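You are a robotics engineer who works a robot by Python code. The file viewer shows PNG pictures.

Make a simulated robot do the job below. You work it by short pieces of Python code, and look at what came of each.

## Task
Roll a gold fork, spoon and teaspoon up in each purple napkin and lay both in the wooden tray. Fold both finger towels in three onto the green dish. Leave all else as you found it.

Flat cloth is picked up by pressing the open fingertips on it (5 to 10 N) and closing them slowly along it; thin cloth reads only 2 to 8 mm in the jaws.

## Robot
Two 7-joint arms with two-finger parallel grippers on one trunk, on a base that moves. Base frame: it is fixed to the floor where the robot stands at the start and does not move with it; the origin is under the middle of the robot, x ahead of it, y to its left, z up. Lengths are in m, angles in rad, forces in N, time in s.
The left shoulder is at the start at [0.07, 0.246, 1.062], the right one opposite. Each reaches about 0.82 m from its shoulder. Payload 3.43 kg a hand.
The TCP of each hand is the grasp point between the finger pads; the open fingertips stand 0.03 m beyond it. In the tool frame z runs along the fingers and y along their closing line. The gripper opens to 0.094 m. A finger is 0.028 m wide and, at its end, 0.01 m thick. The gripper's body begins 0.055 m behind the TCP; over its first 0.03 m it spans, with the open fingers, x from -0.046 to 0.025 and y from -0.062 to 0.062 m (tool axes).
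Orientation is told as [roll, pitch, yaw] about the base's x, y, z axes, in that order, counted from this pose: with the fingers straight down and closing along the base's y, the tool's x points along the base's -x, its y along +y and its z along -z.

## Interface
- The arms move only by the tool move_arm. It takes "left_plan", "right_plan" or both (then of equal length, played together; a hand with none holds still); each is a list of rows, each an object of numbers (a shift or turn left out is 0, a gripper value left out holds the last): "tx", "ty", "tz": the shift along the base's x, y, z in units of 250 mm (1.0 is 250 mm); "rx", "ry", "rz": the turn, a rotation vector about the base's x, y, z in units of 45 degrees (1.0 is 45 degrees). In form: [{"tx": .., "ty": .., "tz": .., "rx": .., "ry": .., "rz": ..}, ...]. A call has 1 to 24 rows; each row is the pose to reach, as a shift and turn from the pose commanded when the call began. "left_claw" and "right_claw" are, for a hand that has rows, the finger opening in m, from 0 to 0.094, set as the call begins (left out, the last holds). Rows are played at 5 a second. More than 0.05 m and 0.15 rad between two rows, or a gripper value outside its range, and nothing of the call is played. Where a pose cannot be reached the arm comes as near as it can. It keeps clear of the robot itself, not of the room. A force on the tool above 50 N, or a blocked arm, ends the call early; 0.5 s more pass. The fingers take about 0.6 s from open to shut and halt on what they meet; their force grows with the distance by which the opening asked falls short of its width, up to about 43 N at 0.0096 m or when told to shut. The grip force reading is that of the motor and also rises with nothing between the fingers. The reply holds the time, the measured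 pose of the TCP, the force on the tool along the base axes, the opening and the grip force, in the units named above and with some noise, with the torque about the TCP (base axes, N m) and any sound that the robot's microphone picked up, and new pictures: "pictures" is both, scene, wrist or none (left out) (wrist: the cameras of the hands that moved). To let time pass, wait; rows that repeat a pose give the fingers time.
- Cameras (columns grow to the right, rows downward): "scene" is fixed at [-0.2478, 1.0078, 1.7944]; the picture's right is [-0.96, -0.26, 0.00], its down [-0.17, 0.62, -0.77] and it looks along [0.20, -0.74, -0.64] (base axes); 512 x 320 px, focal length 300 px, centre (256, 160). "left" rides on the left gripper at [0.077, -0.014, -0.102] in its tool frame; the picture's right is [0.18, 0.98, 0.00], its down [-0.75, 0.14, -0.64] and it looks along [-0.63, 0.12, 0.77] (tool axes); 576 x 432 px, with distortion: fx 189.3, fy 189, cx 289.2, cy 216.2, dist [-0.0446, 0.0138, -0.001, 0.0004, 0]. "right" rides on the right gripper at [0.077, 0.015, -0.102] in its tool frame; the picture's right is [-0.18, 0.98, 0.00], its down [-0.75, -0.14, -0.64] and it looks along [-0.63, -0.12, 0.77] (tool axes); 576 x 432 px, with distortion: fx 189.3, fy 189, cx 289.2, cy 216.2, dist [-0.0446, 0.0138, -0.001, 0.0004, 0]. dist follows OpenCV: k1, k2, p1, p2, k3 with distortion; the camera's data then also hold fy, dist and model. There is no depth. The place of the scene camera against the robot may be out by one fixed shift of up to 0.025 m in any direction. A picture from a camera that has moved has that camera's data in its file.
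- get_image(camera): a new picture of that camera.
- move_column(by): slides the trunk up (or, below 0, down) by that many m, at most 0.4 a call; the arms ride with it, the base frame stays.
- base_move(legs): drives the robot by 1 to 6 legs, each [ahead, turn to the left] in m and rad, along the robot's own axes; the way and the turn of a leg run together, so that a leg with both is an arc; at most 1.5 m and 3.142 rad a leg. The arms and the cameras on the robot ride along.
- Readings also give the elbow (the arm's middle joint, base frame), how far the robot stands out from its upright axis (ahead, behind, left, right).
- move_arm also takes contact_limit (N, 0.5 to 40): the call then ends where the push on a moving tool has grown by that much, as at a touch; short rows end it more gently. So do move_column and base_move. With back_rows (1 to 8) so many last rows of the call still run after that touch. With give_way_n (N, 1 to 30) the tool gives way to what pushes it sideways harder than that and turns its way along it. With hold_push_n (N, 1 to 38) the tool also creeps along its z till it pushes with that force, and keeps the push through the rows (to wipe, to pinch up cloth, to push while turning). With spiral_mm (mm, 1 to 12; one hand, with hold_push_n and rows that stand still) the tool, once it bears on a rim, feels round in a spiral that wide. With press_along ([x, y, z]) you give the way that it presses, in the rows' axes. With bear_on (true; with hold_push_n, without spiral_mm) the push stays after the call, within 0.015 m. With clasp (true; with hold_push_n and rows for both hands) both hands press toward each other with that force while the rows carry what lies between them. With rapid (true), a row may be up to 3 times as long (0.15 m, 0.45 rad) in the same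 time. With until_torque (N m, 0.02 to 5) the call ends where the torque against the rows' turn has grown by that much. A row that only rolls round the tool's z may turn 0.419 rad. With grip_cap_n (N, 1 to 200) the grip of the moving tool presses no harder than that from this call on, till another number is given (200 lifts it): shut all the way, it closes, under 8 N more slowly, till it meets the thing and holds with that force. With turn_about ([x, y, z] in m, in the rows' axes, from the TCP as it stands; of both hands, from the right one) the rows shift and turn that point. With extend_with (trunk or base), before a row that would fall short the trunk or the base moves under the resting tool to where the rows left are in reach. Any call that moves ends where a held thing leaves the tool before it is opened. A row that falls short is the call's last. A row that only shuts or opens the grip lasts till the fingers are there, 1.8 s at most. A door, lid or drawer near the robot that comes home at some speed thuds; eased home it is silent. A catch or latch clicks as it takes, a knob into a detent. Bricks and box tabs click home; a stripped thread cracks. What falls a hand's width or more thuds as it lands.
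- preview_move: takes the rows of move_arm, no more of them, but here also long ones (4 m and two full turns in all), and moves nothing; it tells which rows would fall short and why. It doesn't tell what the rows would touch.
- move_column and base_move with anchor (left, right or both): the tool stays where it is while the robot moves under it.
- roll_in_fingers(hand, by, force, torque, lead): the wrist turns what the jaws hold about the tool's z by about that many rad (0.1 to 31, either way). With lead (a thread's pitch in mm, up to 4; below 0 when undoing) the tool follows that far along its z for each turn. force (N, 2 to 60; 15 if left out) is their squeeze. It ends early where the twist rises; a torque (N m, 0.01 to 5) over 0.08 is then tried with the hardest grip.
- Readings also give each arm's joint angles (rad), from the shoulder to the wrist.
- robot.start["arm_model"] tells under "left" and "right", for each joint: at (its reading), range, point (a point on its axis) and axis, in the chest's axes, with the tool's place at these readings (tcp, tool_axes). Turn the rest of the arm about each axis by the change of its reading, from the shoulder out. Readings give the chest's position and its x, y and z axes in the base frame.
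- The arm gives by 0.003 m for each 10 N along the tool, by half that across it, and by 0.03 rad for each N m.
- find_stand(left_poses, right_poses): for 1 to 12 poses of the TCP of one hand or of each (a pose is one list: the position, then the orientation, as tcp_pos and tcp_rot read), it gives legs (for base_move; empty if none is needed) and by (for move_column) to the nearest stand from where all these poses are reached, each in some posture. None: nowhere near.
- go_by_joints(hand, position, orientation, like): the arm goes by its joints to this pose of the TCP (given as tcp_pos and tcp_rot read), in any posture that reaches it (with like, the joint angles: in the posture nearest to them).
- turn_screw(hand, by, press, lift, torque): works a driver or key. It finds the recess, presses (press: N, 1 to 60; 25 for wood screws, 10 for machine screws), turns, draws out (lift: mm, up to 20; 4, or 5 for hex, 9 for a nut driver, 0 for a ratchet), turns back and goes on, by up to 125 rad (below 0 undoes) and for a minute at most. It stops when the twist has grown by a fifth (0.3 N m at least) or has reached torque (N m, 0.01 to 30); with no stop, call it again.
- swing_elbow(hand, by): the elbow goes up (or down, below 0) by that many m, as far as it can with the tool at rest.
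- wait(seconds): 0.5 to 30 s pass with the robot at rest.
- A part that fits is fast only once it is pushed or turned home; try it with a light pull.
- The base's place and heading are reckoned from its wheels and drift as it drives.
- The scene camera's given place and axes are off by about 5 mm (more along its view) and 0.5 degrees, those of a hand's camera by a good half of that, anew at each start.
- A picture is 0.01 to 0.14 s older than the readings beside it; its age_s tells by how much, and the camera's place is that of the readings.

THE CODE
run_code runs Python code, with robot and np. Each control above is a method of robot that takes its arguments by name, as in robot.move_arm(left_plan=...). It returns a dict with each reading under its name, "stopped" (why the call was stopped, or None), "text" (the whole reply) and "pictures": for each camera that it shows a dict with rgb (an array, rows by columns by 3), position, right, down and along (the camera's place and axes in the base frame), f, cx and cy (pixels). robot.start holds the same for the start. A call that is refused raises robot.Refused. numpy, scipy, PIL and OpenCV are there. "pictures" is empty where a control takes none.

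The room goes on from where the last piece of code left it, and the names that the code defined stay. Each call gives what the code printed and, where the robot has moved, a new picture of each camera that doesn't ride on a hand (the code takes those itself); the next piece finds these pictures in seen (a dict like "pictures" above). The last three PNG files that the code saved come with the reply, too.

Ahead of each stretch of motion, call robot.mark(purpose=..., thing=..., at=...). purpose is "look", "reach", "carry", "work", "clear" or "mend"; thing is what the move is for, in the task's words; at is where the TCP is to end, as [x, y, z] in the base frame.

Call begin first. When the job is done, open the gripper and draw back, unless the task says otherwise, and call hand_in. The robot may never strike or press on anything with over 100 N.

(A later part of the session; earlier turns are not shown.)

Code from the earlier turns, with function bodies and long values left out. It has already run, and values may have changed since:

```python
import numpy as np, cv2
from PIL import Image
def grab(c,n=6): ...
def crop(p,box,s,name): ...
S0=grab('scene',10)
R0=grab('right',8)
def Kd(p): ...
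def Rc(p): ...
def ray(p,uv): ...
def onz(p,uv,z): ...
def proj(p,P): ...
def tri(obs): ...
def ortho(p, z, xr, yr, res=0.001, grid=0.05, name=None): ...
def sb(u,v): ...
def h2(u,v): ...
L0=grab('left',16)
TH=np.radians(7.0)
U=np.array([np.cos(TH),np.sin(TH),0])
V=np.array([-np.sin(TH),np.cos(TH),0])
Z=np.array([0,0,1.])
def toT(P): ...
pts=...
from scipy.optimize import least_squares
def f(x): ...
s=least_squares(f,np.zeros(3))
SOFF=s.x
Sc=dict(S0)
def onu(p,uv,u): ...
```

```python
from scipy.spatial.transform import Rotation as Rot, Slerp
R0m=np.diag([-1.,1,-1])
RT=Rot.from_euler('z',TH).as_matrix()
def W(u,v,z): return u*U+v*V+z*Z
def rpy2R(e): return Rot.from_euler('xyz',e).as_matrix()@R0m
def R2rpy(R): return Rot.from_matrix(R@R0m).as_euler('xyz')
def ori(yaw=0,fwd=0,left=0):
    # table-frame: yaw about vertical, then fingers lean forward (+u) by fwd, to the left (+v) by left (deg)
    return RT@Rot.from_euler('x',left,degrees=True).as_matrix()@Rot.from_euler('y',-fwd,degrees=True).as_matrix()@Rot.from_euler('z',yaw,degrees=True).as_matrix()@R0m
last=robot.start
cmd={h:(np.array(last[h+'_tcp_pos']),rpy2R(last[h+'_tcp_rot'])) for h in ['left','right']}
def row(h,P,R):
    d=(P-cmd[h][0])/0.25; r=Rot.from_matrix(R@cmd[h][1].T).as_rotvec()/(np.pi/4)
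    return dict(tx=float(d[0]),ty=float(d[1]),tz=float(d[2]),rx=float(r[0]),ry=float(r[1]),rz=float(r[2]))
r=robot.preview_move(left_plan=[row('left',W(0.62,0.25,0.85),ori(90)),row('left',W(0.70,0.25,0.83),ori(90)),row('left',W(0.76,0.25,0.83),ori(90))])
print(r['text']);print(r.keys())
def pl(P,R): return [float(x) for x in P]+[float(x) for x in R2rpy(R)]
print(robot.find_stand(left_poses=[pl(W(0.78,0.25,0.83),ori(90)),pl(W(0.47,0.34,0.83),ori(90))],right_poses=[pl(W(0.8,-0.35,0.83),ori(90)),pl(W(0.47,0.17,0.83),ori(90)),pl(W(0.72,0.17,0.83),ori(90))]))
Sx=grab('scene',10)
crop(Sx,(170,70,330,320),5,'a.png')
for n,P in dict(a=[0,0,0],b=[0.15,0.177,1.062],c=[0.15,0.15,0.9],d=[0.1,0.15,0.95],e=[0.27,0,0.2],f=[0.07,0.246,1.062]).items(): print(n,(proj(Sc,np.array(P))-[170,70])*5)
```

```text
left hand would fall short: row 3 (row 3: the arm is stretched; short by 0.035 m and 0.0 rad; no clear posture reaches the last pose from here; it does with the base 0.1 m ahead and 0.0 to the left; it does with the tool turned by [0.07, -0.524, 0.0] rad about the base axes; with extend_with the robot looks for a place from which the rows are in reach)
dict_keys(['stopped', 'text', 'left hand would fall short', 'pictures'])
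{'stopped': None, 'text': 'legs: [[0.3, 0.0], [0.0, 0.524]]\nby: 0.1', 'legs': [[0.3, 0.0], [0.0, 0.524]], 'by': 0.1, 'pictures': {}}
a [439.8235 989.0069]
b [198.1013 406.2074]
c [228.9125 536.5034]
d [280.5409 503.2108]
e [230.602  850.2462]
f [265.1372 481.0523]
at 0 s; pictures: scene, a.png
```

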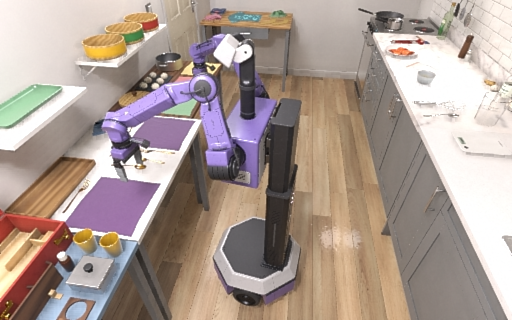

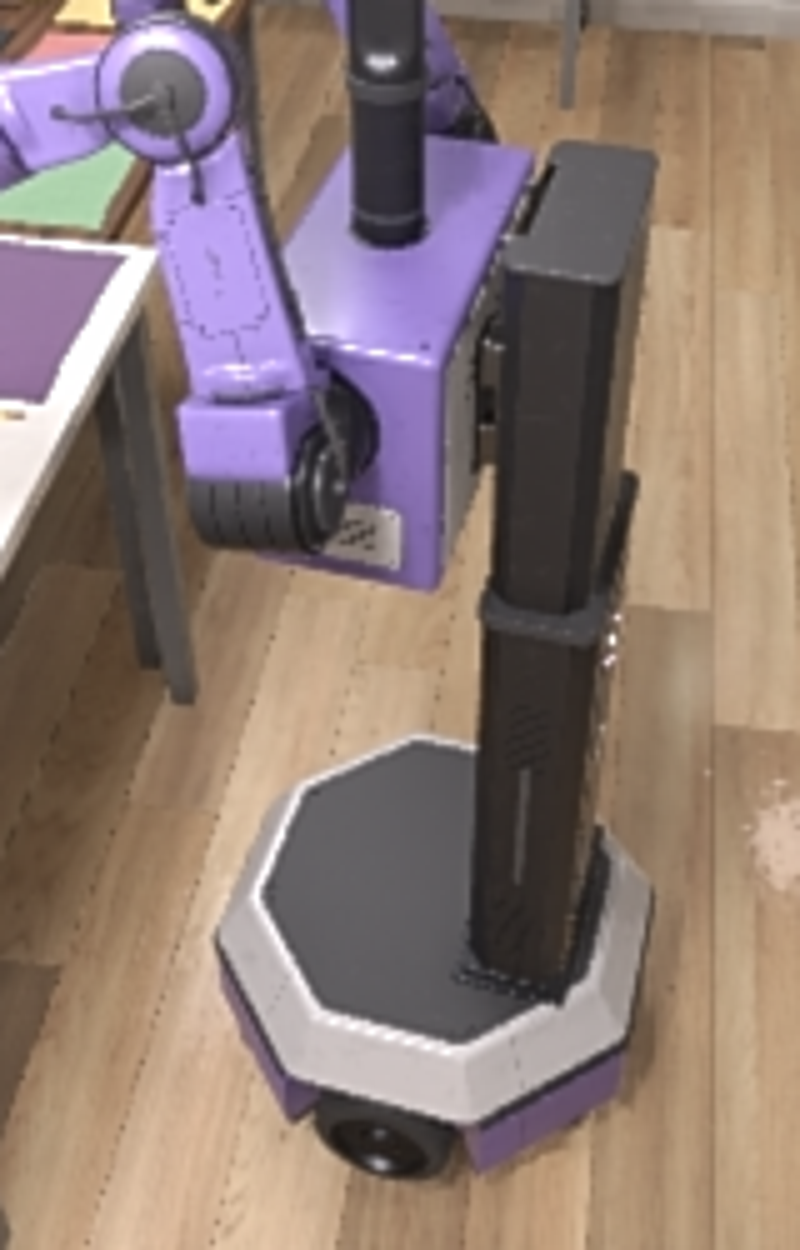

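```python
from scipy.ndimage import gaussian_filter1d
HS=['left','right']
def sync(r,hs=HS):
    for h in hs: cmd[h]=(np.array(r[h+'_tcp_pos']),rpy2R(r[h+'_tcp_rot']))
def show(r,hs=HS):
    print('t',r['t'],'stopped:',r['stopped'],'base',r.get('robot x, y, heading'),'chest z',r['chest position'][2])
    for h in hs:
        R=RT.T@rpy2R(r[h+'_tcp_rot'])
        print(' ',h,'uvz',toT(r[h+'_tcp_pos']),'zax',R[:,2].round(2),'yax',R[:,1].round(2),'F',(RT.T@np.array(r[h+'_contact_force'])).round(1),'gap',r[h+'_finger_gap'],'gf',r[h+'_gripper_force'],'elb',toT(r[h+'_elbow']).round(2),'q',np.round(r[h+'_joint angles'],2))
    for l in r['text'].split('\n'):
        k=l.split(':')[0]
        if not (k.startswith('left_') or k.startswith('right_') or k in ['t','trunk travel left (down, up)','robot x, y, heading','stands out','chest position','chest axes']): print('  >',l)
def build(plans,step=0.04,rstep=0.13,smooth=0.012,n=None):
    # plans: {hand:[(P,R),...]} equal number of waypoints; rounded corners, common timing
    hs=list(plans);K=len(plans[hs[0]])
    wp={h:[cmd[h]]+list(plans[h]) for h in hs}
    dur=[]
    for k in range(K):
        d=max(max(np.linalg.norm(wp[h][k+1][0]-wp[h][k][0])/step,Rot.from_matrix(wp[h][k+1][1]@wp[h][k][1].T).magnitude()/rstep) for h in hs)
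        dur.append(max(d,1e-3))
    T=np.concatenate([[0],np.cumsum(dur)])
    N=n or max(1,int(np.ceil(T[-1]-1e-6)))
    ts=np.linspace(0,T[-1],N*20+1)
    out={}
    for h in hs:
        P=np.stack([np.interp(ts,T,[w[0][i] for w in wp[h]]) for i in range(3)],1)
        if smooth and K>1:
            sg=smooth/step/(ts[1]-ts[0]);pad=min(int(4*sg)+1,len(P)-1)
            Pp=np.concatenate([2*P[0]-P[pad:0:-1],P,2*P[-1]-P[-2:-pad-2:-1]])
            P=gaussian_filter1d(Pp,sg,axis=0)[pad:-pad];P[-1]=wp[h][-1][0]
        Rs=Slerp(T,Rot.from_matrix([w[1] for w in wp[h]]))(np.clip(ts,0,T[-1])).as_matrix()
        out[h]=[(P[i],Rs[i]) for i in range(20,len(ts),20)]
    return out
def preview(paths):
    n=len(list(paths.values())[0]);idx=np.unique(np.linspace(0,n-1,min(n,24)).round().astype(int))
    r=robot.preview_move(**{h+'_plan':[row(h,*paths[h][i]) for i in idx] for h in paths})
    return r['text']
def play(paths,claw={},hold=0,quiet=False,**kw):
    global last
    paths={h:list(p)+[p[-1]]*hold for h,p in paths.items()}
    n=len(list(paths.values())[0]);i=0
    while i<n:
        j=min(n,i+24)
        a={h+'_plan':[row(h,*q) for q in p[i:j]] for h,p in paths.items()}
        if i==0:
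            for h,c in claw.items(): a[h+'_claw']=float(c)
        r=robot.move_arm(**a,**kw);last=r
        if r['stopped'] or 'hold_push_n' in kw or 'give_way_n' in kw:
            sync(r,list(paths))
            if r['stopped']: break
        else:
            for h,p in paths.items():
                cmd[h]=p[j-1]
                if np.linalg.norm(np.array(r[h+'_tcp_pos'])-p[j-1][0])>0.005: print('!! off',h,toT(np.array(r[h+'_tcp_pos'])-p[j-1][0]))
        i=j
    if not quiet: show(r,list(paths))
    return r
def go(plans,claw={},hold=0,step=0.04,rstep=0.13,smooth=0.012,n=None,check=True,quiet=False,**kw):
    paths=build(plans,step,rstep,smooth,n)
    if check:
        t=preview(paths)
        if 'short' in t and 'no row' not in t.lower() and 'would fall short' in t: raise RuntimeError(t)
    return play(paths,claw,hold,quiet,**kw)
def mark(p,thing,P): robot.mark(purpose=p,thing=thing,at=[float(x) for x in P])
Lp=(np.array([0.44,0.06,0.925]),RT.T@ori(0));Rp=(np.array([0.52,-0.2,0.93]),RT.T@ori(90))
pp=build({'left':[Lp],'right':[Rp]});print(preview(pp))
mark('reach','gold spoons',Lp[0])
r=play(pp,claw={'left':0.04,'right':0.04})
L1=grab('left');R1=grab('right')
ortho(L1,0.80,(0.3,1.1),(-0.5,0.6),name='a.png')
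ortho(R1,0.80,(0.3,1.1),(-0.5,0.6),name='b.png')
```

```text
left hand would fall short: row 1, 2, 3, 4, 5, 6, 7, 8, 9, 10, 11, 12, 13 (row 1: the arm would meet the robot's body; short by 0.004 m and 0.0 rad; another posture of the arm reaches the last pose; with extend_with the robot looks for a place from which the rows are in reach)
!! off left [0.0216 0.2206 0.0908]
!! off right [-0.0703 -0.2559  0.0619]
t 1.1 stopped: None base [0.0005, 0.0012, -0.001] chest z 1.0618
  left uvz [0.4657 0.2265 1.0158] zax [-0.  0. -1.] yax [0.12 0.99 0.  ] F [0.  0.4 0.1] gap 0.0403 gf 0.0 elb [0.17 0.14 1.33] q [ 2.96 -0.33 -0.29  1.98  0.78 -1.31 -0.07]
  right uvz [ 0.4214 -0.5178  0.9919] zax [-0. -0. -1.] yax [-0.  1. -0.] F [ 0.1 -1.4  0. ] gap 0.0395 gf 0.0 elb [ 0.17 -0.34  1.31] q [ 2.73  0.19 -0.45  1.59  0.38 -1.29 -0.26]
  > left hand out of reach, approached as far as the arm can: row 1 (row 1: the arm would meet the robot's body; short by 0.004 m and 0.0 rad)
  > left joints allow a turn about the tool's z of: [2.793, 0.0]
  > right joints allow a turn about the tool's z of: [3.665, -3.665]
at 1 s; pictures: scene, a.png, b.png
```

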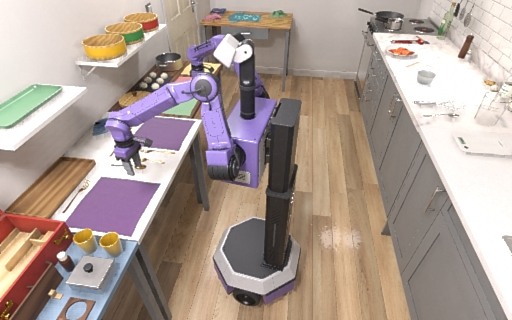

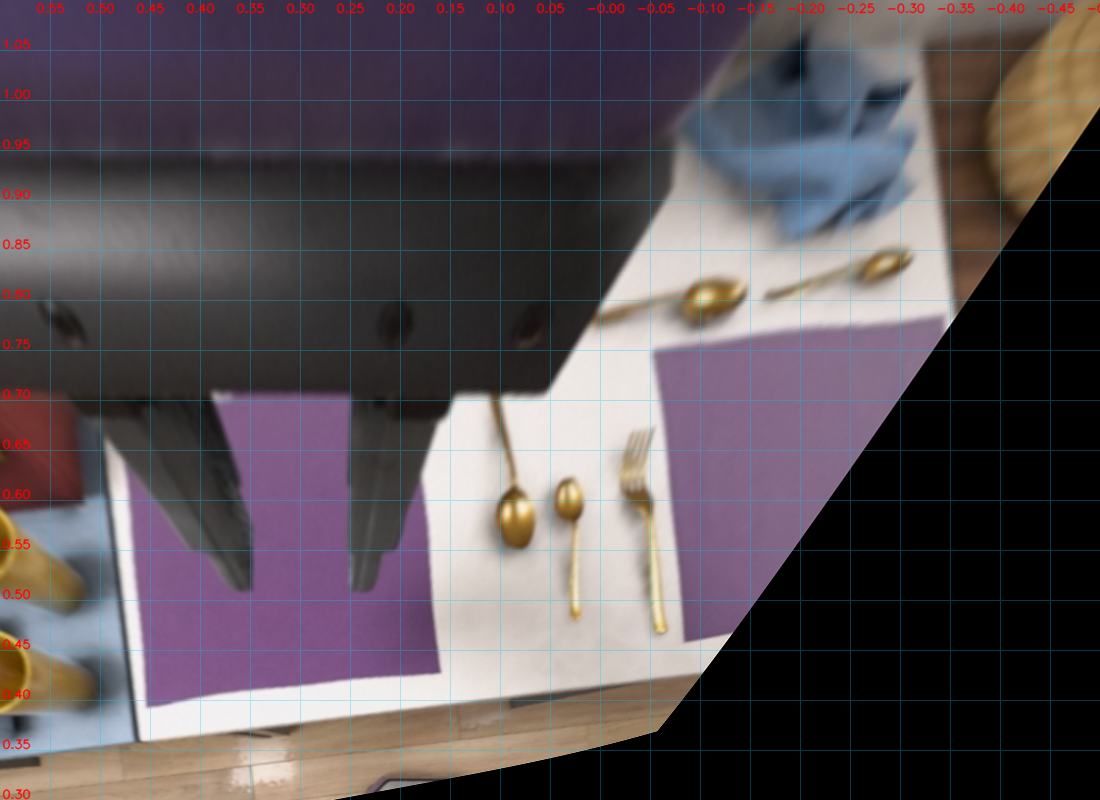

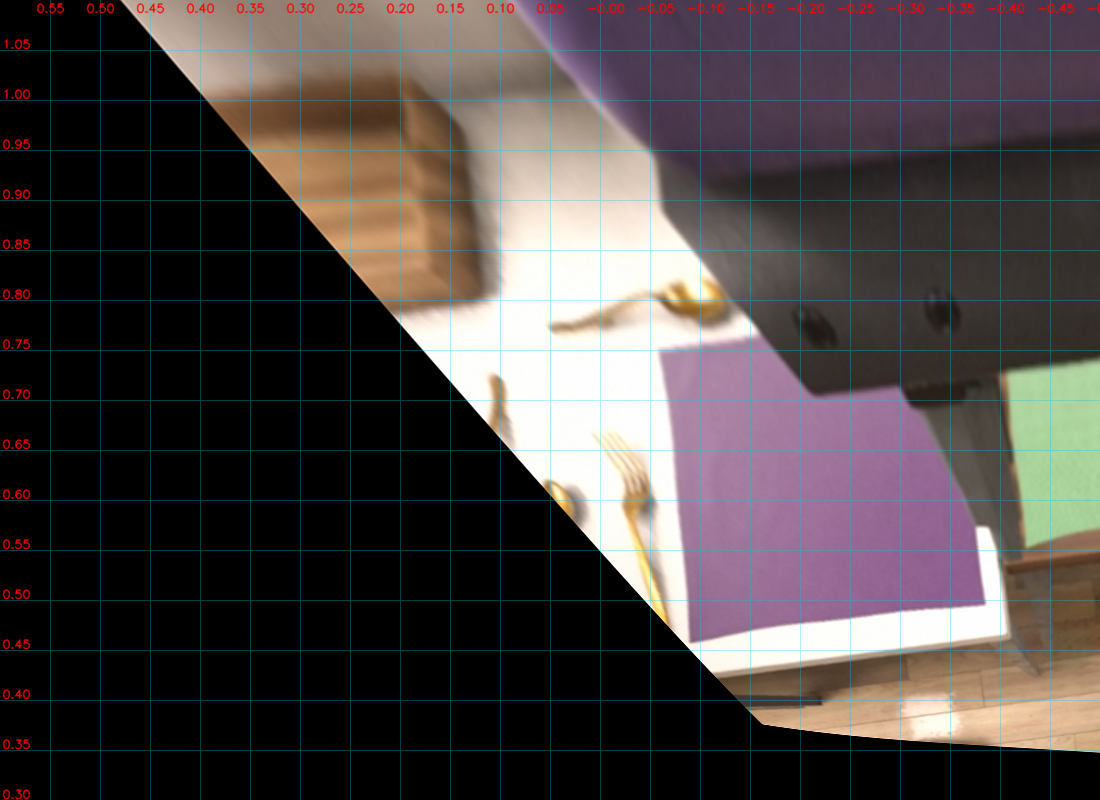

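```python
sync(last)
AM=robot.start['arm_model']
def fk(h,q,pts=False):
    m=AM[h];R=np.eye(3);t=np.zeros(3);P=[]
    for i in range(7):
        p=np.array(m['point'][i]);a=np.array(m['axis'][i]);a/=np.linalg.norm(a)
        P.append(R@p+t)
        Ri=Rot.from_rotvec(a*(q[i]-m['at'][i])).as_matrix()
        t=t+R@(p-Ri@p);R=R@Ri
    tcp=R@np.array(m['tcp'])+t; Rt=R@np.array(m['tool_axes']).T
    return (tcp,Rt,np.array(P)) if pts else (tcp,Rt)
def chest(r=None):
    r=r or last
    return np.array(r['chest position']),np.array(r['chest axes']).T
def swivel(h,P):
    s,e,w=P[1],P[3],P[5];a=(w-s)/np.linalg.norm(w-s)
    up=Z-a*(a@Z);up/=np.linalg.norm(up);out=np.cross(up,a)*(1 if h=='left' else -1)
    return np.degrees(np.arctan2((e-s)@out,(e-s)@up))
def ik(h,P,R,sw=None,q0=None,ch=None):
    c,C=ch or chest();Pl=C.T@(P-c);Rl=C.T@R
    rg=np.array(AM[h]['range']);q0=np.clip(np.array(last[h+'_joint angles'] if q0 is None else q0,float),rg[:,0]+.021,rg[:,1]-.021)
    def f(q):
        t,Rt,pp=fk(h,q,True)
        e=[(t-Pl)*10,Rot.from_matrix(Rt@Rl.T).as_rotvec()*2,(q-q0)*0.002]
        if sw is not None: e.append([(swivel(h,pp)-sw)*0.003])
        return np.concatenate(e)
    s=least_squares(f,q0,bounds=(rg[:,0]+.02,rg[:,1]-.02))
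    t,Rt,pp=fk(h,s.x,True)
    return s.x,np.linalg.norm(t-Pl)+0.1*Rot.from_matrix(Rt@Rl.T).magnitude(),(C@pp.T).T+c,swivel(h,pp)
for h in HS:
    t,Rt,pp=fk(h,last[h+'_joint angles'],True);print(h,t+chest()[0],last[h+'_tcp_pos'],swivel(h,pp),np.linalg.norm(pp[3]-pp[1]),np.linalg.norm(pp[5]-pp[3]))
for sw in [15,30,45,60]:
    q,e,pp,s=ik('left',*Lp,sw=sw);print(sw,q.round(2),round(e,4),pp[3].round(3),s)
    q,e,pp,s=ik('right',*Rp,sw=sw);print('  R',sw,q.round(2),round(e,4),pp[3].round(3),s)
print(preview(build({'right':[Rp]})))
```

```text
left [0.4344 0.2815 1.0155] [0.4346, 0.2816, 1.0158] -22.385470432720368 0.290980774152742 0.3358036728312484
right [ 0.4815 -0.4627  0.9926] [0.4814, -0.4626, 0.9919] -1.0740481805466056 0.29101078055182433 0.3357781904839157
15 [ 2.66  0.01  0.56  1.88 -0.06 -1.03  1.  ] 0.0 [0.227 0.235 1.307] 14.978368096538537
  R 15 [ 2.59  0.16  0.25  1.71 -0.02 -1.11 -0.94] 0.0 [ 0.244 -0.284  1.292] 14.9983915005824
30 [ 2.53  0.19  0.71  1.88 -0.33 -1.14  1.25] 0.0 [0.255 0.283 1.284] 29.974441506354786
  R 30 [ 2.52  0.35  0.42  1.71 -0.28 -1.21 -0.71] 0.0 [ 0.252 -0.335  1.271] 29.992353156303707
45 [ 2.36  0.35  0.89  1.88 -0.53 -1.31  1.47] 0.0 [0.28  0.324 1.247] 44.971251294575595
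  R 45 [ 2.41  0.53  0.63  1.71 -0.49 -1.37 -0.51] 0.0 [ 0.261 -0.379  1.237] 44.98610049544107
60 [ 2.15  0.47  1.11  1.88 -0.67 -1.52  1.66] 0.0 [0.302 0.354 1.2  ] 59.967193460652986
  R 60 [ 2.23  0.69  0.89  1.71 -0.64 -1.56 -0.33] 0.0 [ 0.27  -0.412  1.193] 59.978374286476495
every row is in reach
at 1 s; pictures: scene
```

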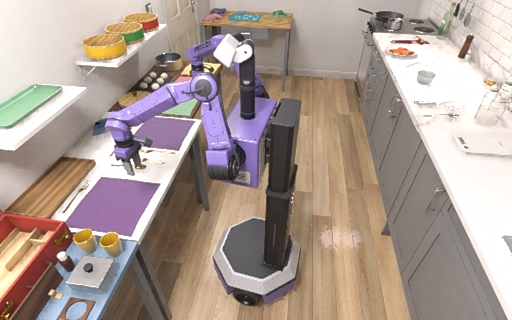

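```python
def byj(h,P,R,sw=35,q=None):
    global last
    if q is None:
        q,e,pp,s=ik(h,P,R,sw=sw);assert e<0.003,e
    r=robot.go_by_joints(hand=h,position=[float(x) for x in P],orientation=[float(x) for x in R2rpy(R)],like=[float(x) for x in q])
    last=r;cmd[h]=(P,R)
    if r['stopped']: sync(r,[h])
    show(r,[h]);return r
def go(plans,claw={},hold=0,step=0.04,rstep=0.13,smooth=0.012,n=None,check=True,quiet=False,**kw):
    paths=build(plans,step,rstep,smooth,n)
    if check:
        t=preview(paths)
        if 'every row is in reach' not in t or 'short' in t: raise RuntimeError(t)
    return play(paths,claw,hold,quiet,**kw)
mark('reach','gold spoon',Lp[0])
byj('left',*Lp,sw=35)
mark('reach','gold spoon',Rp[0])
go({'right':[Rp]})
L2=grab('left');R2=grab('right');S2=grab('scene')
def orthoT(p,z,ur,vr,res=0.001,grid=0.05,name=None):
    q=dict(p)
    for k in ['position','right','down','along']: q[k]=RT.T@np.array(p[k])
    return ortho(q,z,ur,vr,res,grid,name)
orthoT(L2,0.80,(0.35,1.05),(-0.5,0.5),name='a.png')
orthoT(R2,0.80,(0.35,1.05),(-0.5,0.5),name='b.png')
crop(S2,(0,80,220,260),6,'c.png')
```

```text
t 3.3 stopped: None base [0.0005, 0.0012, -0.001] chest z 1.0614
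  left uvz [0.4438 0.0057 0.9253] zax [ 0.  0. -1.] yax [0.12 0.99 0.  ] F [-0.1  0.1 -0.2] gap 0.0403 gf 0.0 elb [0.3  0.27 1.27] q [ 2.46  0.26  0.78  1.88 -0.42 -1.2   1.34]
t 6.3 stopped: None base [0.0005, 0.0012, -0.001] chest z 1.0614
  right uvz [ 0.4913 -0.2611  0.9294] zax [ 0. -0. -1.] yax [-0.99  0.12 -0.  ] F [ 0.  -2.1  0.5] gap 0.0395 gf 0.1 elb [ 0.21 -0.3   1.29] q [ 2.61  0.1   0.21  1.71  0.05 -1.09 -1.  ]
  > right joints allow a turn about the tool's z of: [1.92, -3.491]
at 6 s; pictures: scene, a.png, b.png, c.png
```

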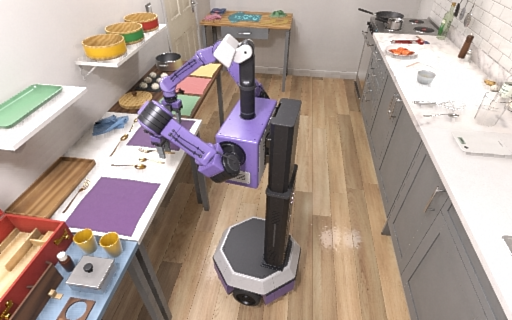

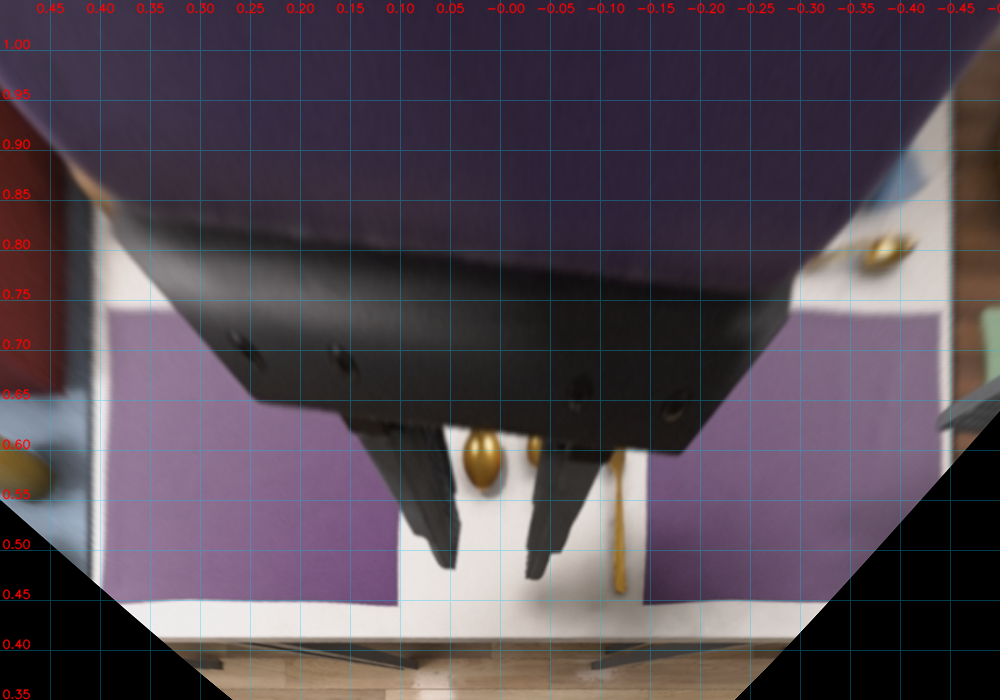

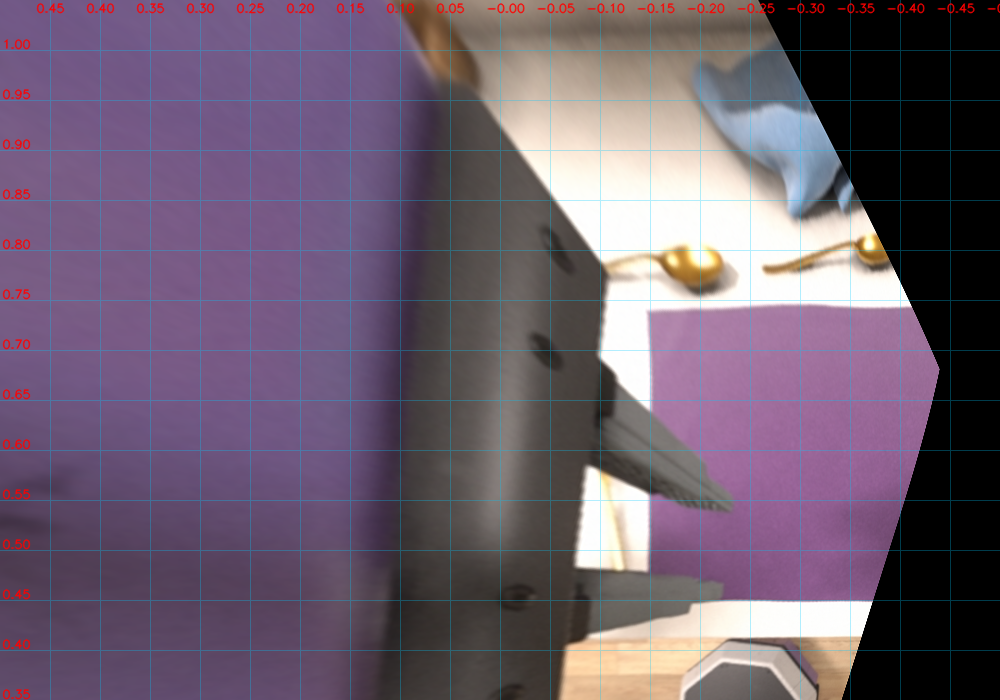

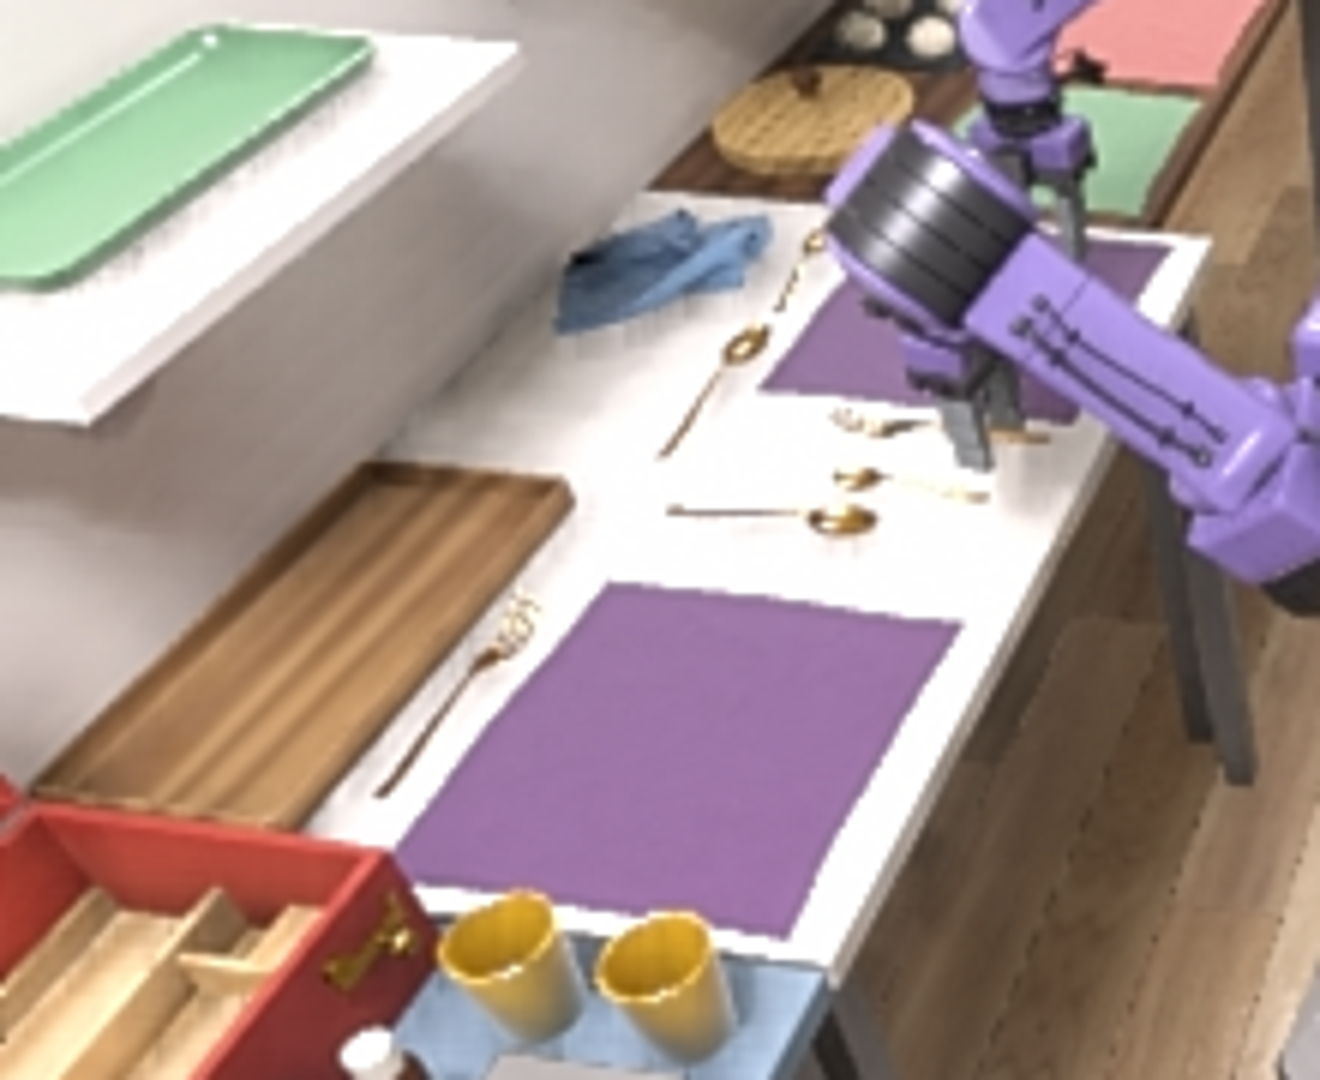

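```python
mark('reach','gold spoon',W(0.62,0.06,0.925))
r=robot.base_move(legs=[[0.0,float(TH)],[0.19,0.0]]);last=r;sync(r);show(r)
L3=grab('left');R3=grab('right',10);S3=grab('scene')
orthoT(L3,0.80,(0.35,1.05),(-0.5,0.5),name='a.png')
orthoT(R3,0.80,(0.35,1.05),(-0.5,0.5),name='b.png')
crop(R3,(0,0,576,432),2,'c.png')
```

```text
t 8.8 stopped: None base [0.1905, 0.0215, 0.12] chest z 1.0613
  left uvz [0.6325 0.0601 0.9239] zax [-0. -0. -1.] yax [-0.  1.  0.] F [ 0.2 -0.3 -0.3] gap 0.0403 gf 0.0 elb [0.46 0.3  1.27] q [ 2.46  0.26  0.78  1.88 -0.42 -1.2   1.34]
  right uvz [ 0.7123 -0.1993  0.9291] zax [ 0. -0. -1.] yax [-1. -0.  0.] F [ 0.1 -1.4  0.6] gap 0.0395 gf 0.2 elb [ 0.43 -0.27  1.3 ] q [ 2.61  0.1   0.21  1.71  0.05 -1.09 -1.  ]
at 9 s; pictures: scene, a.png, b.png, c.png
```

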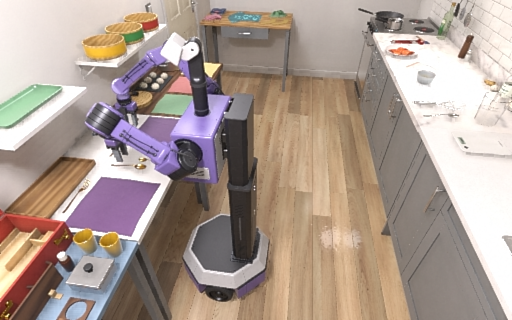

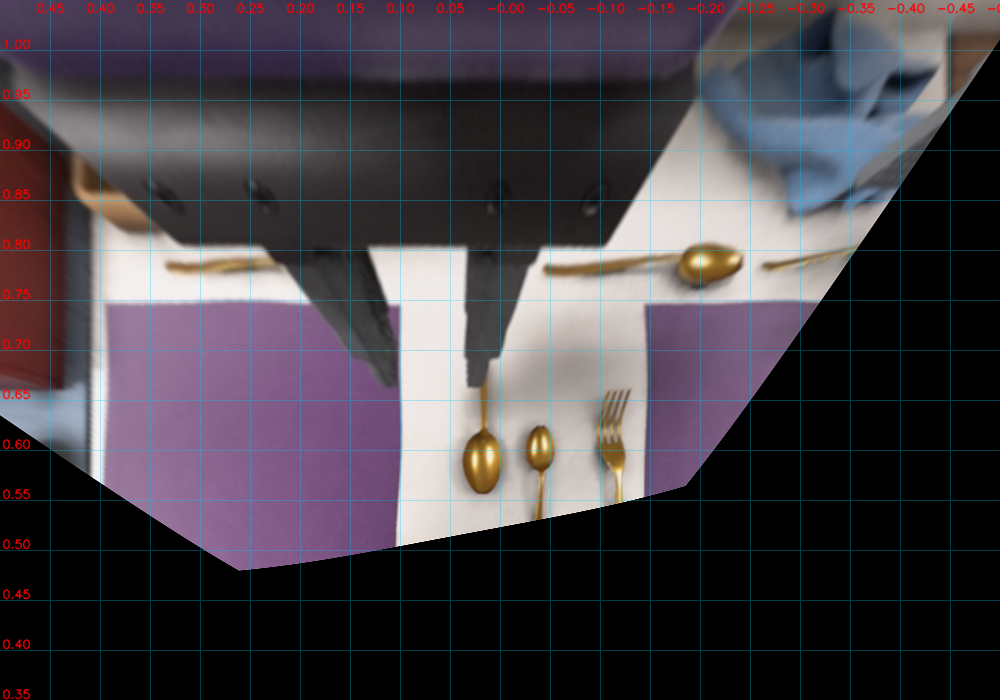

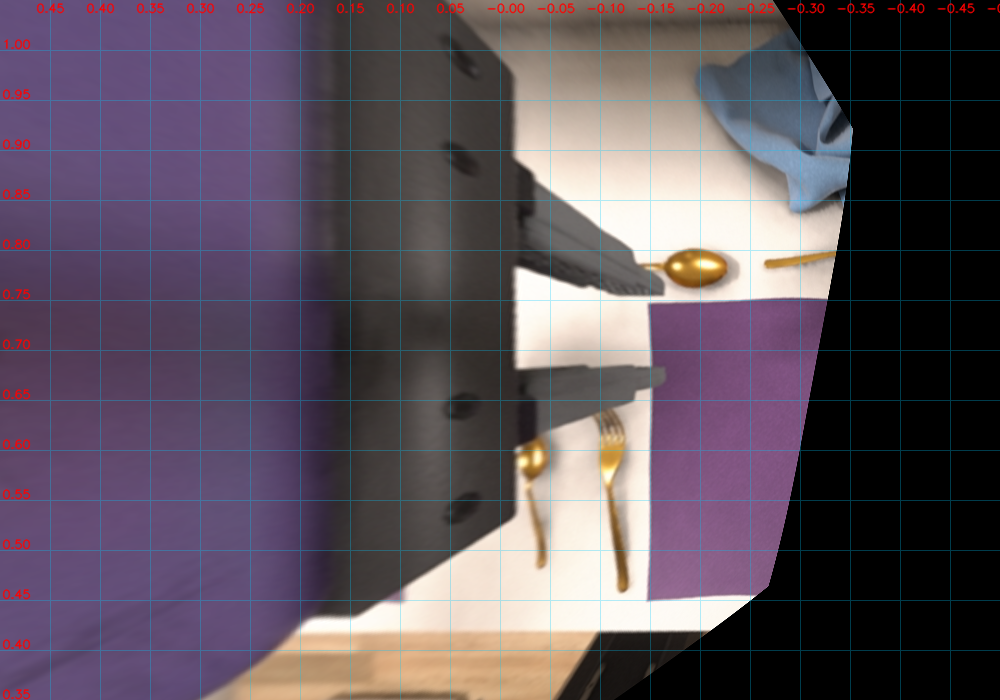

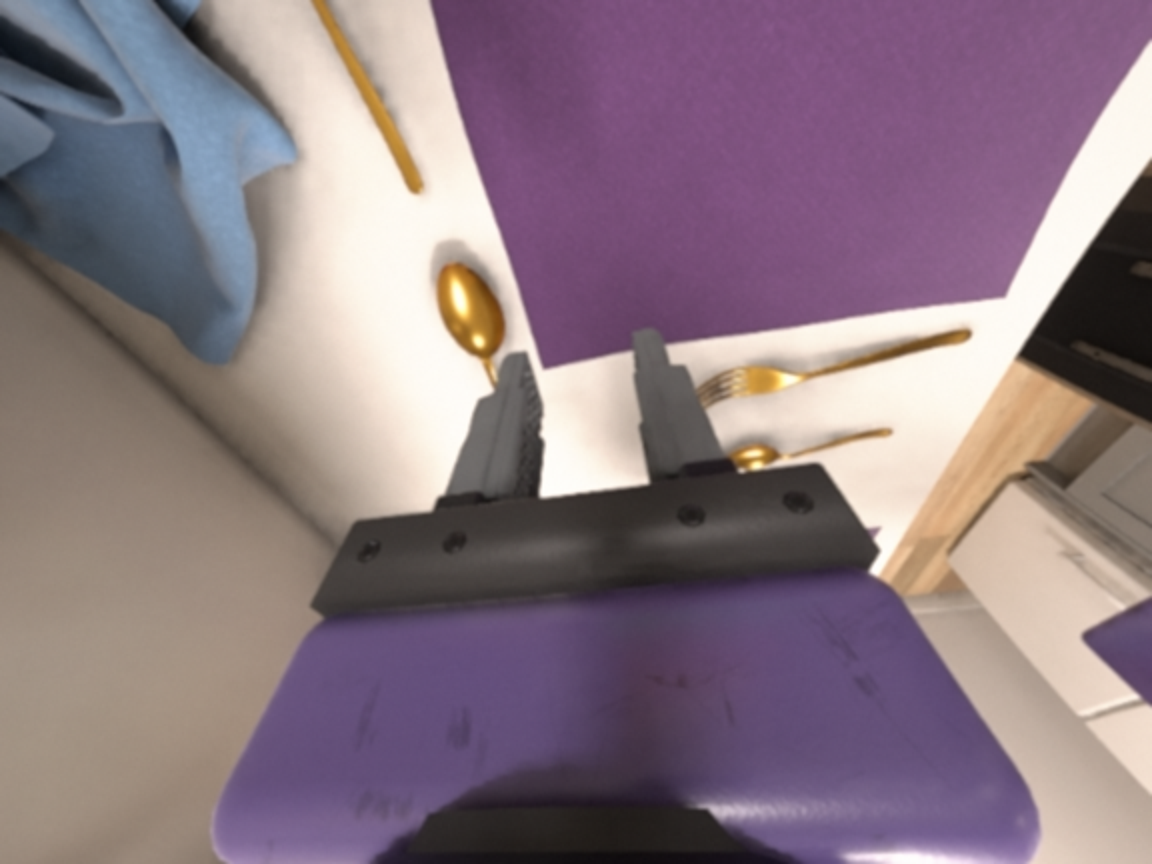

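```python
orthoT(L0,0.79,(0.35,1.1),(0.3,1.9),res=0.0012,grid=0.1,name='a.png')
crop(L2,(0,0,576,432),2,'b.png')
L3=grab('left',12)
crop(L3,(0,130,200,330),6,'c.png')
```

```text
at 9 s; pictures: a.png, b.png, c.png
```

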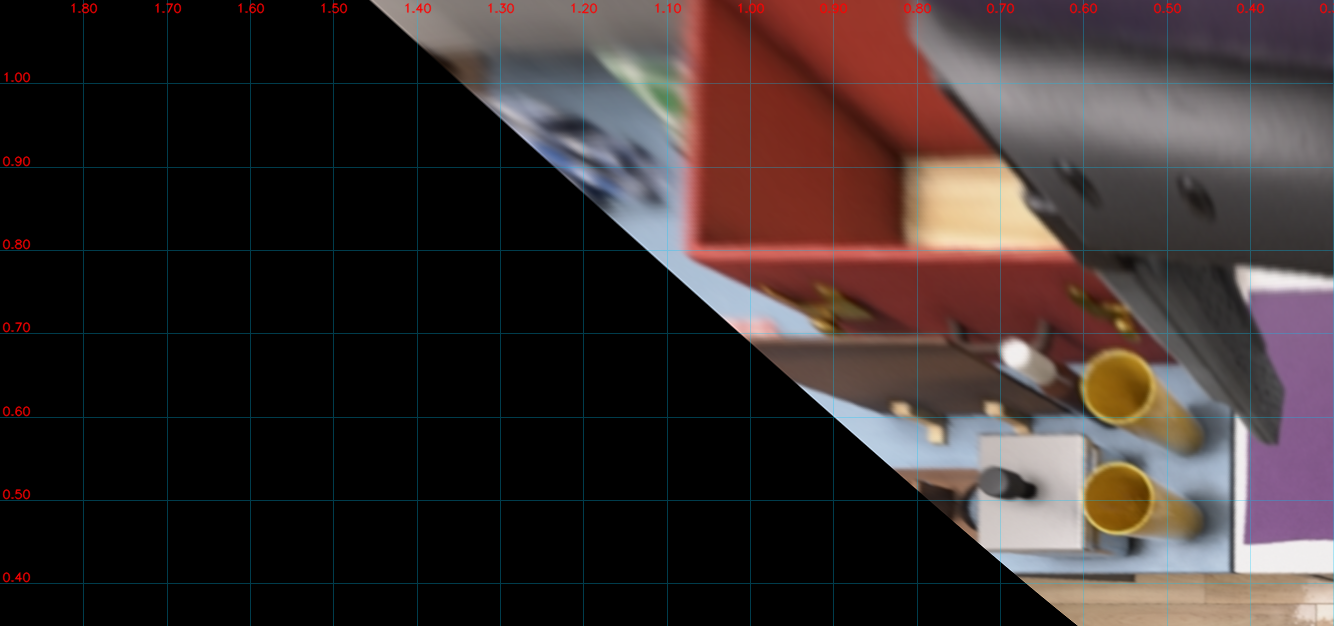

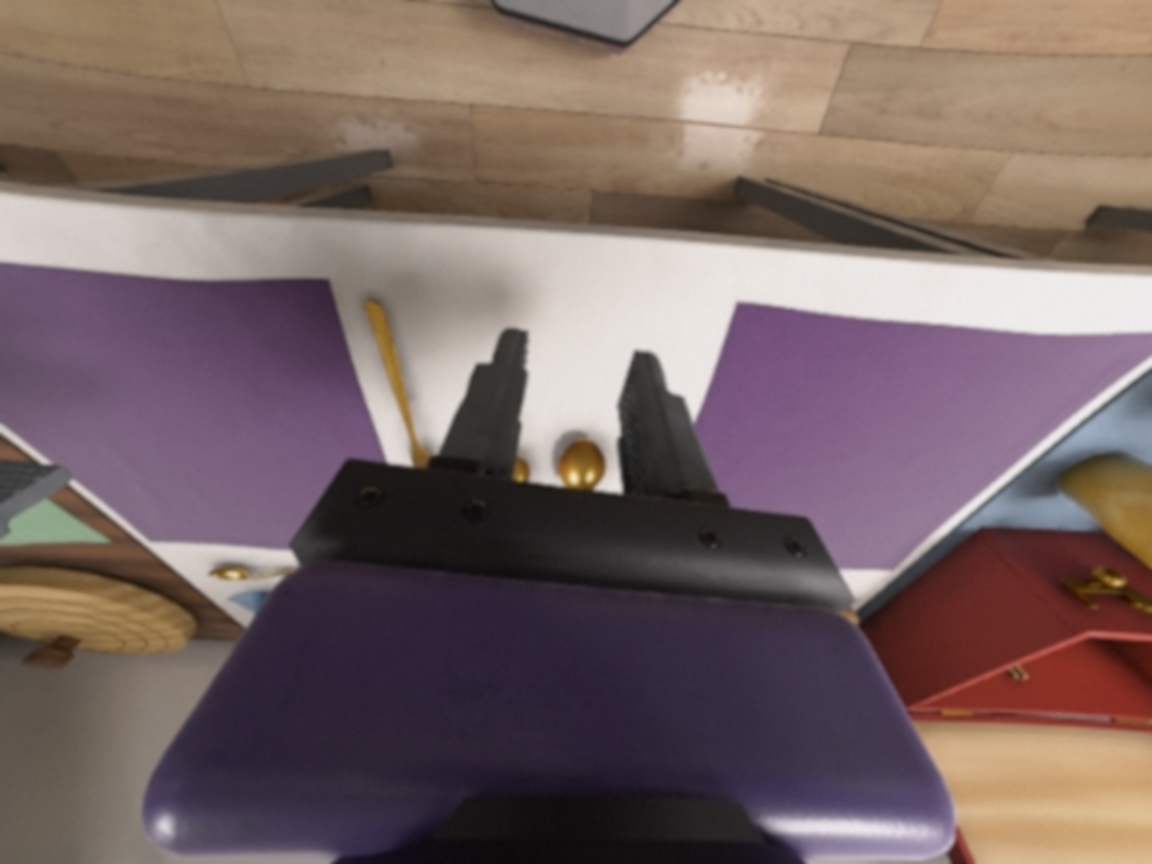

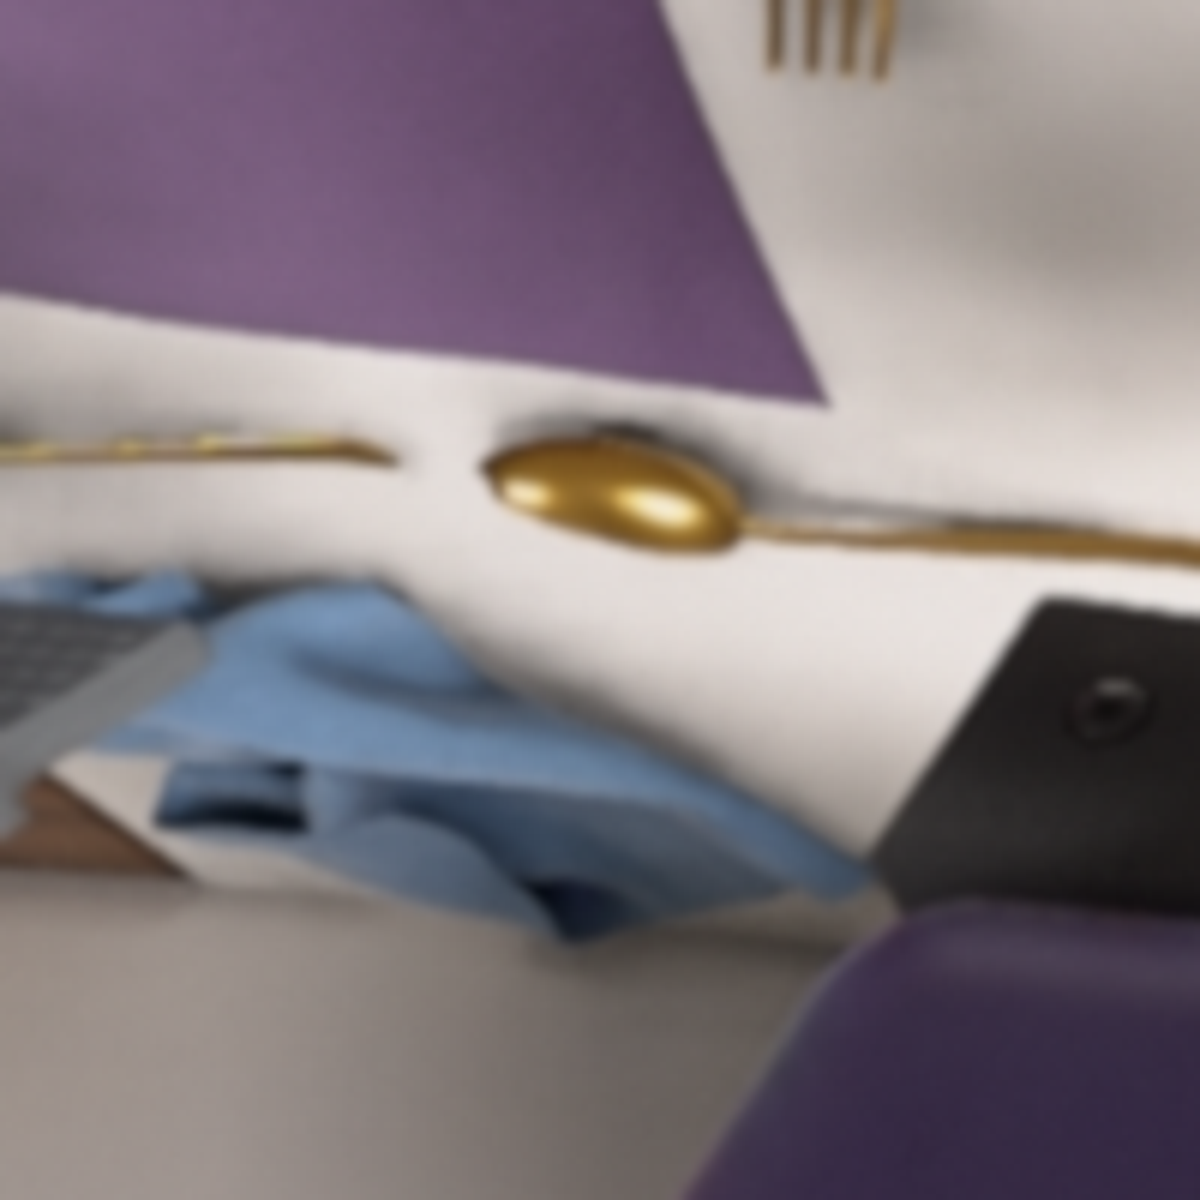

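```python
mark('reach','gold spoons',W(0.645,0.017,0.83))
go({'left':[(W(0.645,0.017,0.865),ori(0))],'right':[(W(0.781,-0.137,0.865),ori(90))]},claw={'left':0.03,'right':0.03},step=0.03)
L4=grab('left');R4=grab('right')
a=orthoT(L4,0.808,(0.53,0.80),(-0.15,0.15),res=0.0004,grid=0.02)
b=orthoT(R4,0.808,(0.65,0.92),(-0.30,0.0),res=0.0004,grid=0.02)
Image.fromarray(np.hstack([a[:670],b[:670]])).save('a.png')
Image.fromarray(np.hstack([L4['rgb'],R4['rgb']])).save('b.png')
```

```text
t 10.2 stopped: None base [0.1906, 0.0215, 0.12] chest z 1.0611
  left uvz [0.6431 0.0168 0.8662] zax [-0. -0. -1.] yax [-0.  1.  0.] F [-0.2  1.  -0.1] gap 0.0301 gf 0.0 elb [0.49 0.25 1.24] q [ 2.31  0.09  0.78  1.75 -0.49 -1.09  1.36]
  right uvz [ 0.7796 -0.1364  0.8661] zax [ 0. -0. -1.] yax [-1. -0.  0.] F [-0.4 -1.   1.3] gap 0.0297 gf 0.1 elb [ 0.5  -0.23  1.22] q [ 2.26 -0.04  0.27  1.32  0.09 -1.13 -0.93]
  > left joints allow a turn about the tool's z of: [5.411, -1.92]
  > right joints allow a turn about the tool's z of: [1.745, -2.793]
at 10 s; pictures: scene, a.png, b.png
```

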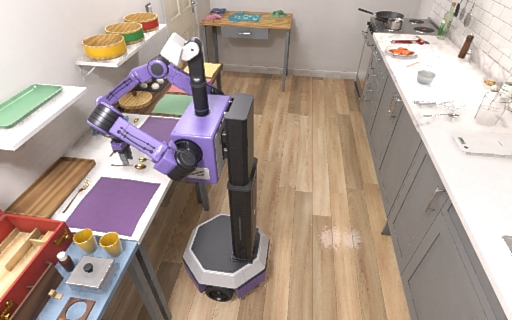

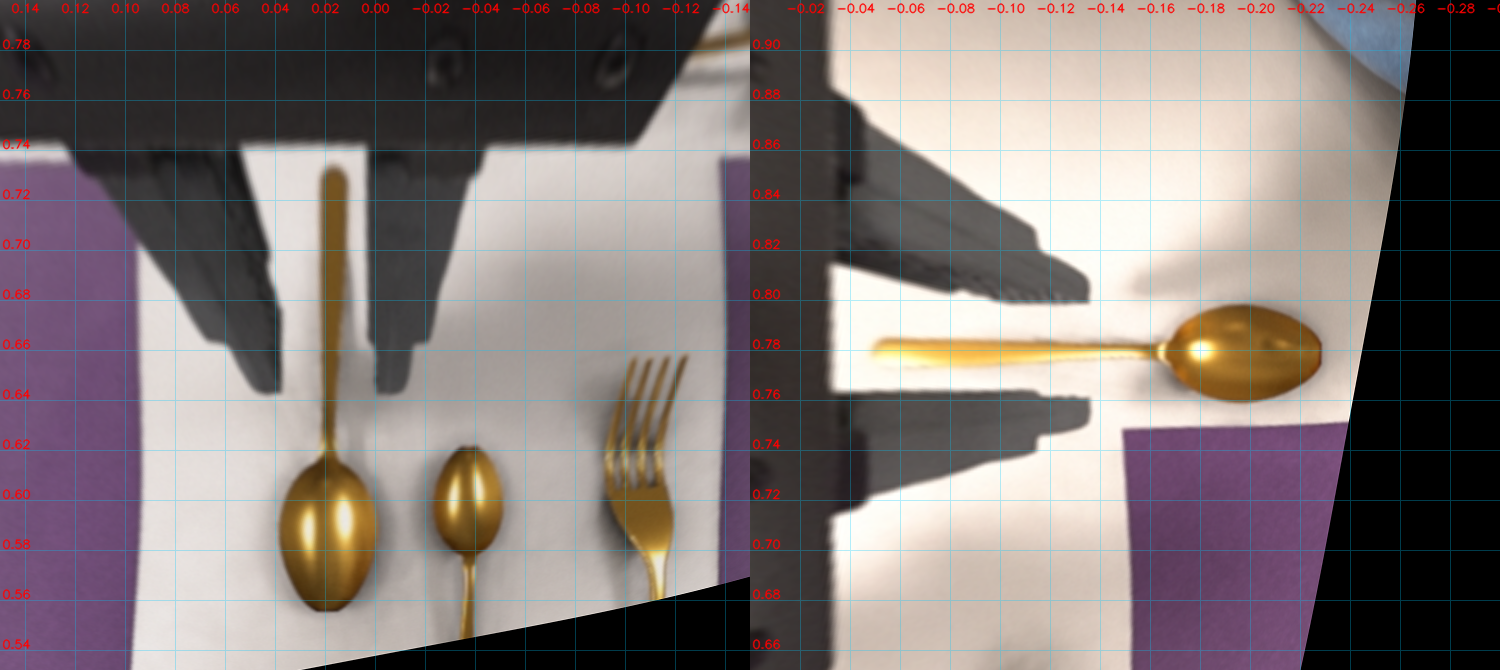

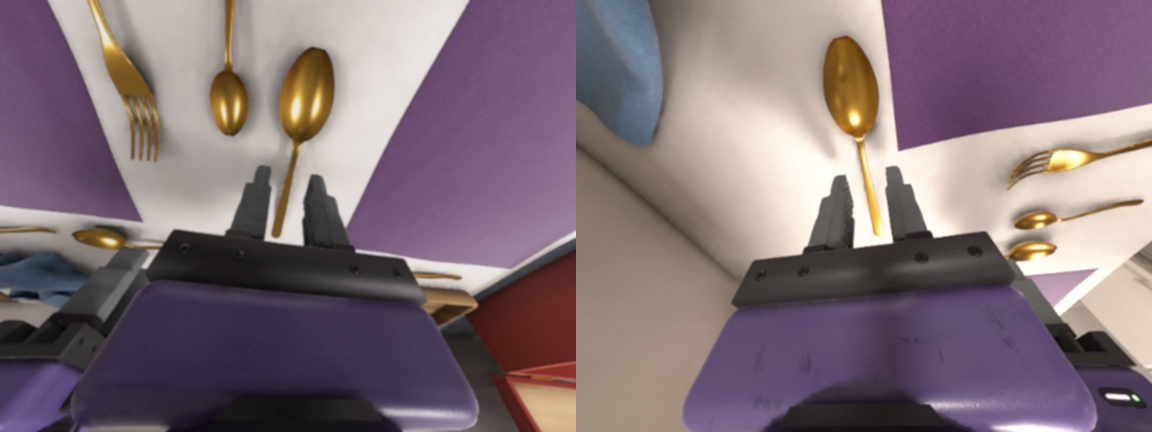

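```python
mark('reach','gold spoons',W(0.644,0.018,0.83))
pa=build({'left':[(W(0.645,0.018,0.842),ori(0)),(W(0.645,0.018,0.818),ori(0))],'right':[(W(0.780,-0.140,0.842),ori(90)),(W(0.780,-0.140,0.818),ori(90))]},step=0.004,smooth=0)
r=play(pa,contact_limit=3.5)
```

```text
t 13.0 stopped: stopped in row 12 (left hand): the force on the tool changed by as much as was asked; the commanded pose now lies on the row's line, as far along as the tool got base [0.1906, 0.0215, 0.12] chest z 1.0609
  left uvz [0.644  0.0181 0.8297] zax [-0. -0. -1.] yax [-0.  1.  0.] F [-0.   0.5  0.7] gap 0.0301 gf 0.1 elb [0.5  0.24 1.23] q [ 2.25  0.05  0.73  1.74 -0.54 -0.99  1.35]
  right uvz [ 0.7786 -0.14    0.8297] zax [ 0. -0. -1.] yax [-1. -0.  0.] F [ 0.4 -1.3  2.3] gap 0.0294 gf 0.2 elb [ 0.51 -0.22  1.21] q [ 2.19 -0.05  0.25  1.32  0.05 -1.05 -0.96]
  > left joints allow a turn about the tool's z of: [5.061, -1.745]
  > right joints allow a turn about the tool's z of: [1.92, -2.618]
  > stopped in row 12 (left hand): the force on the tool changed by as much as was asked; the commanded pose now lies on the row's line, as far along as the tool got
at 13 s; pictures: scene
```

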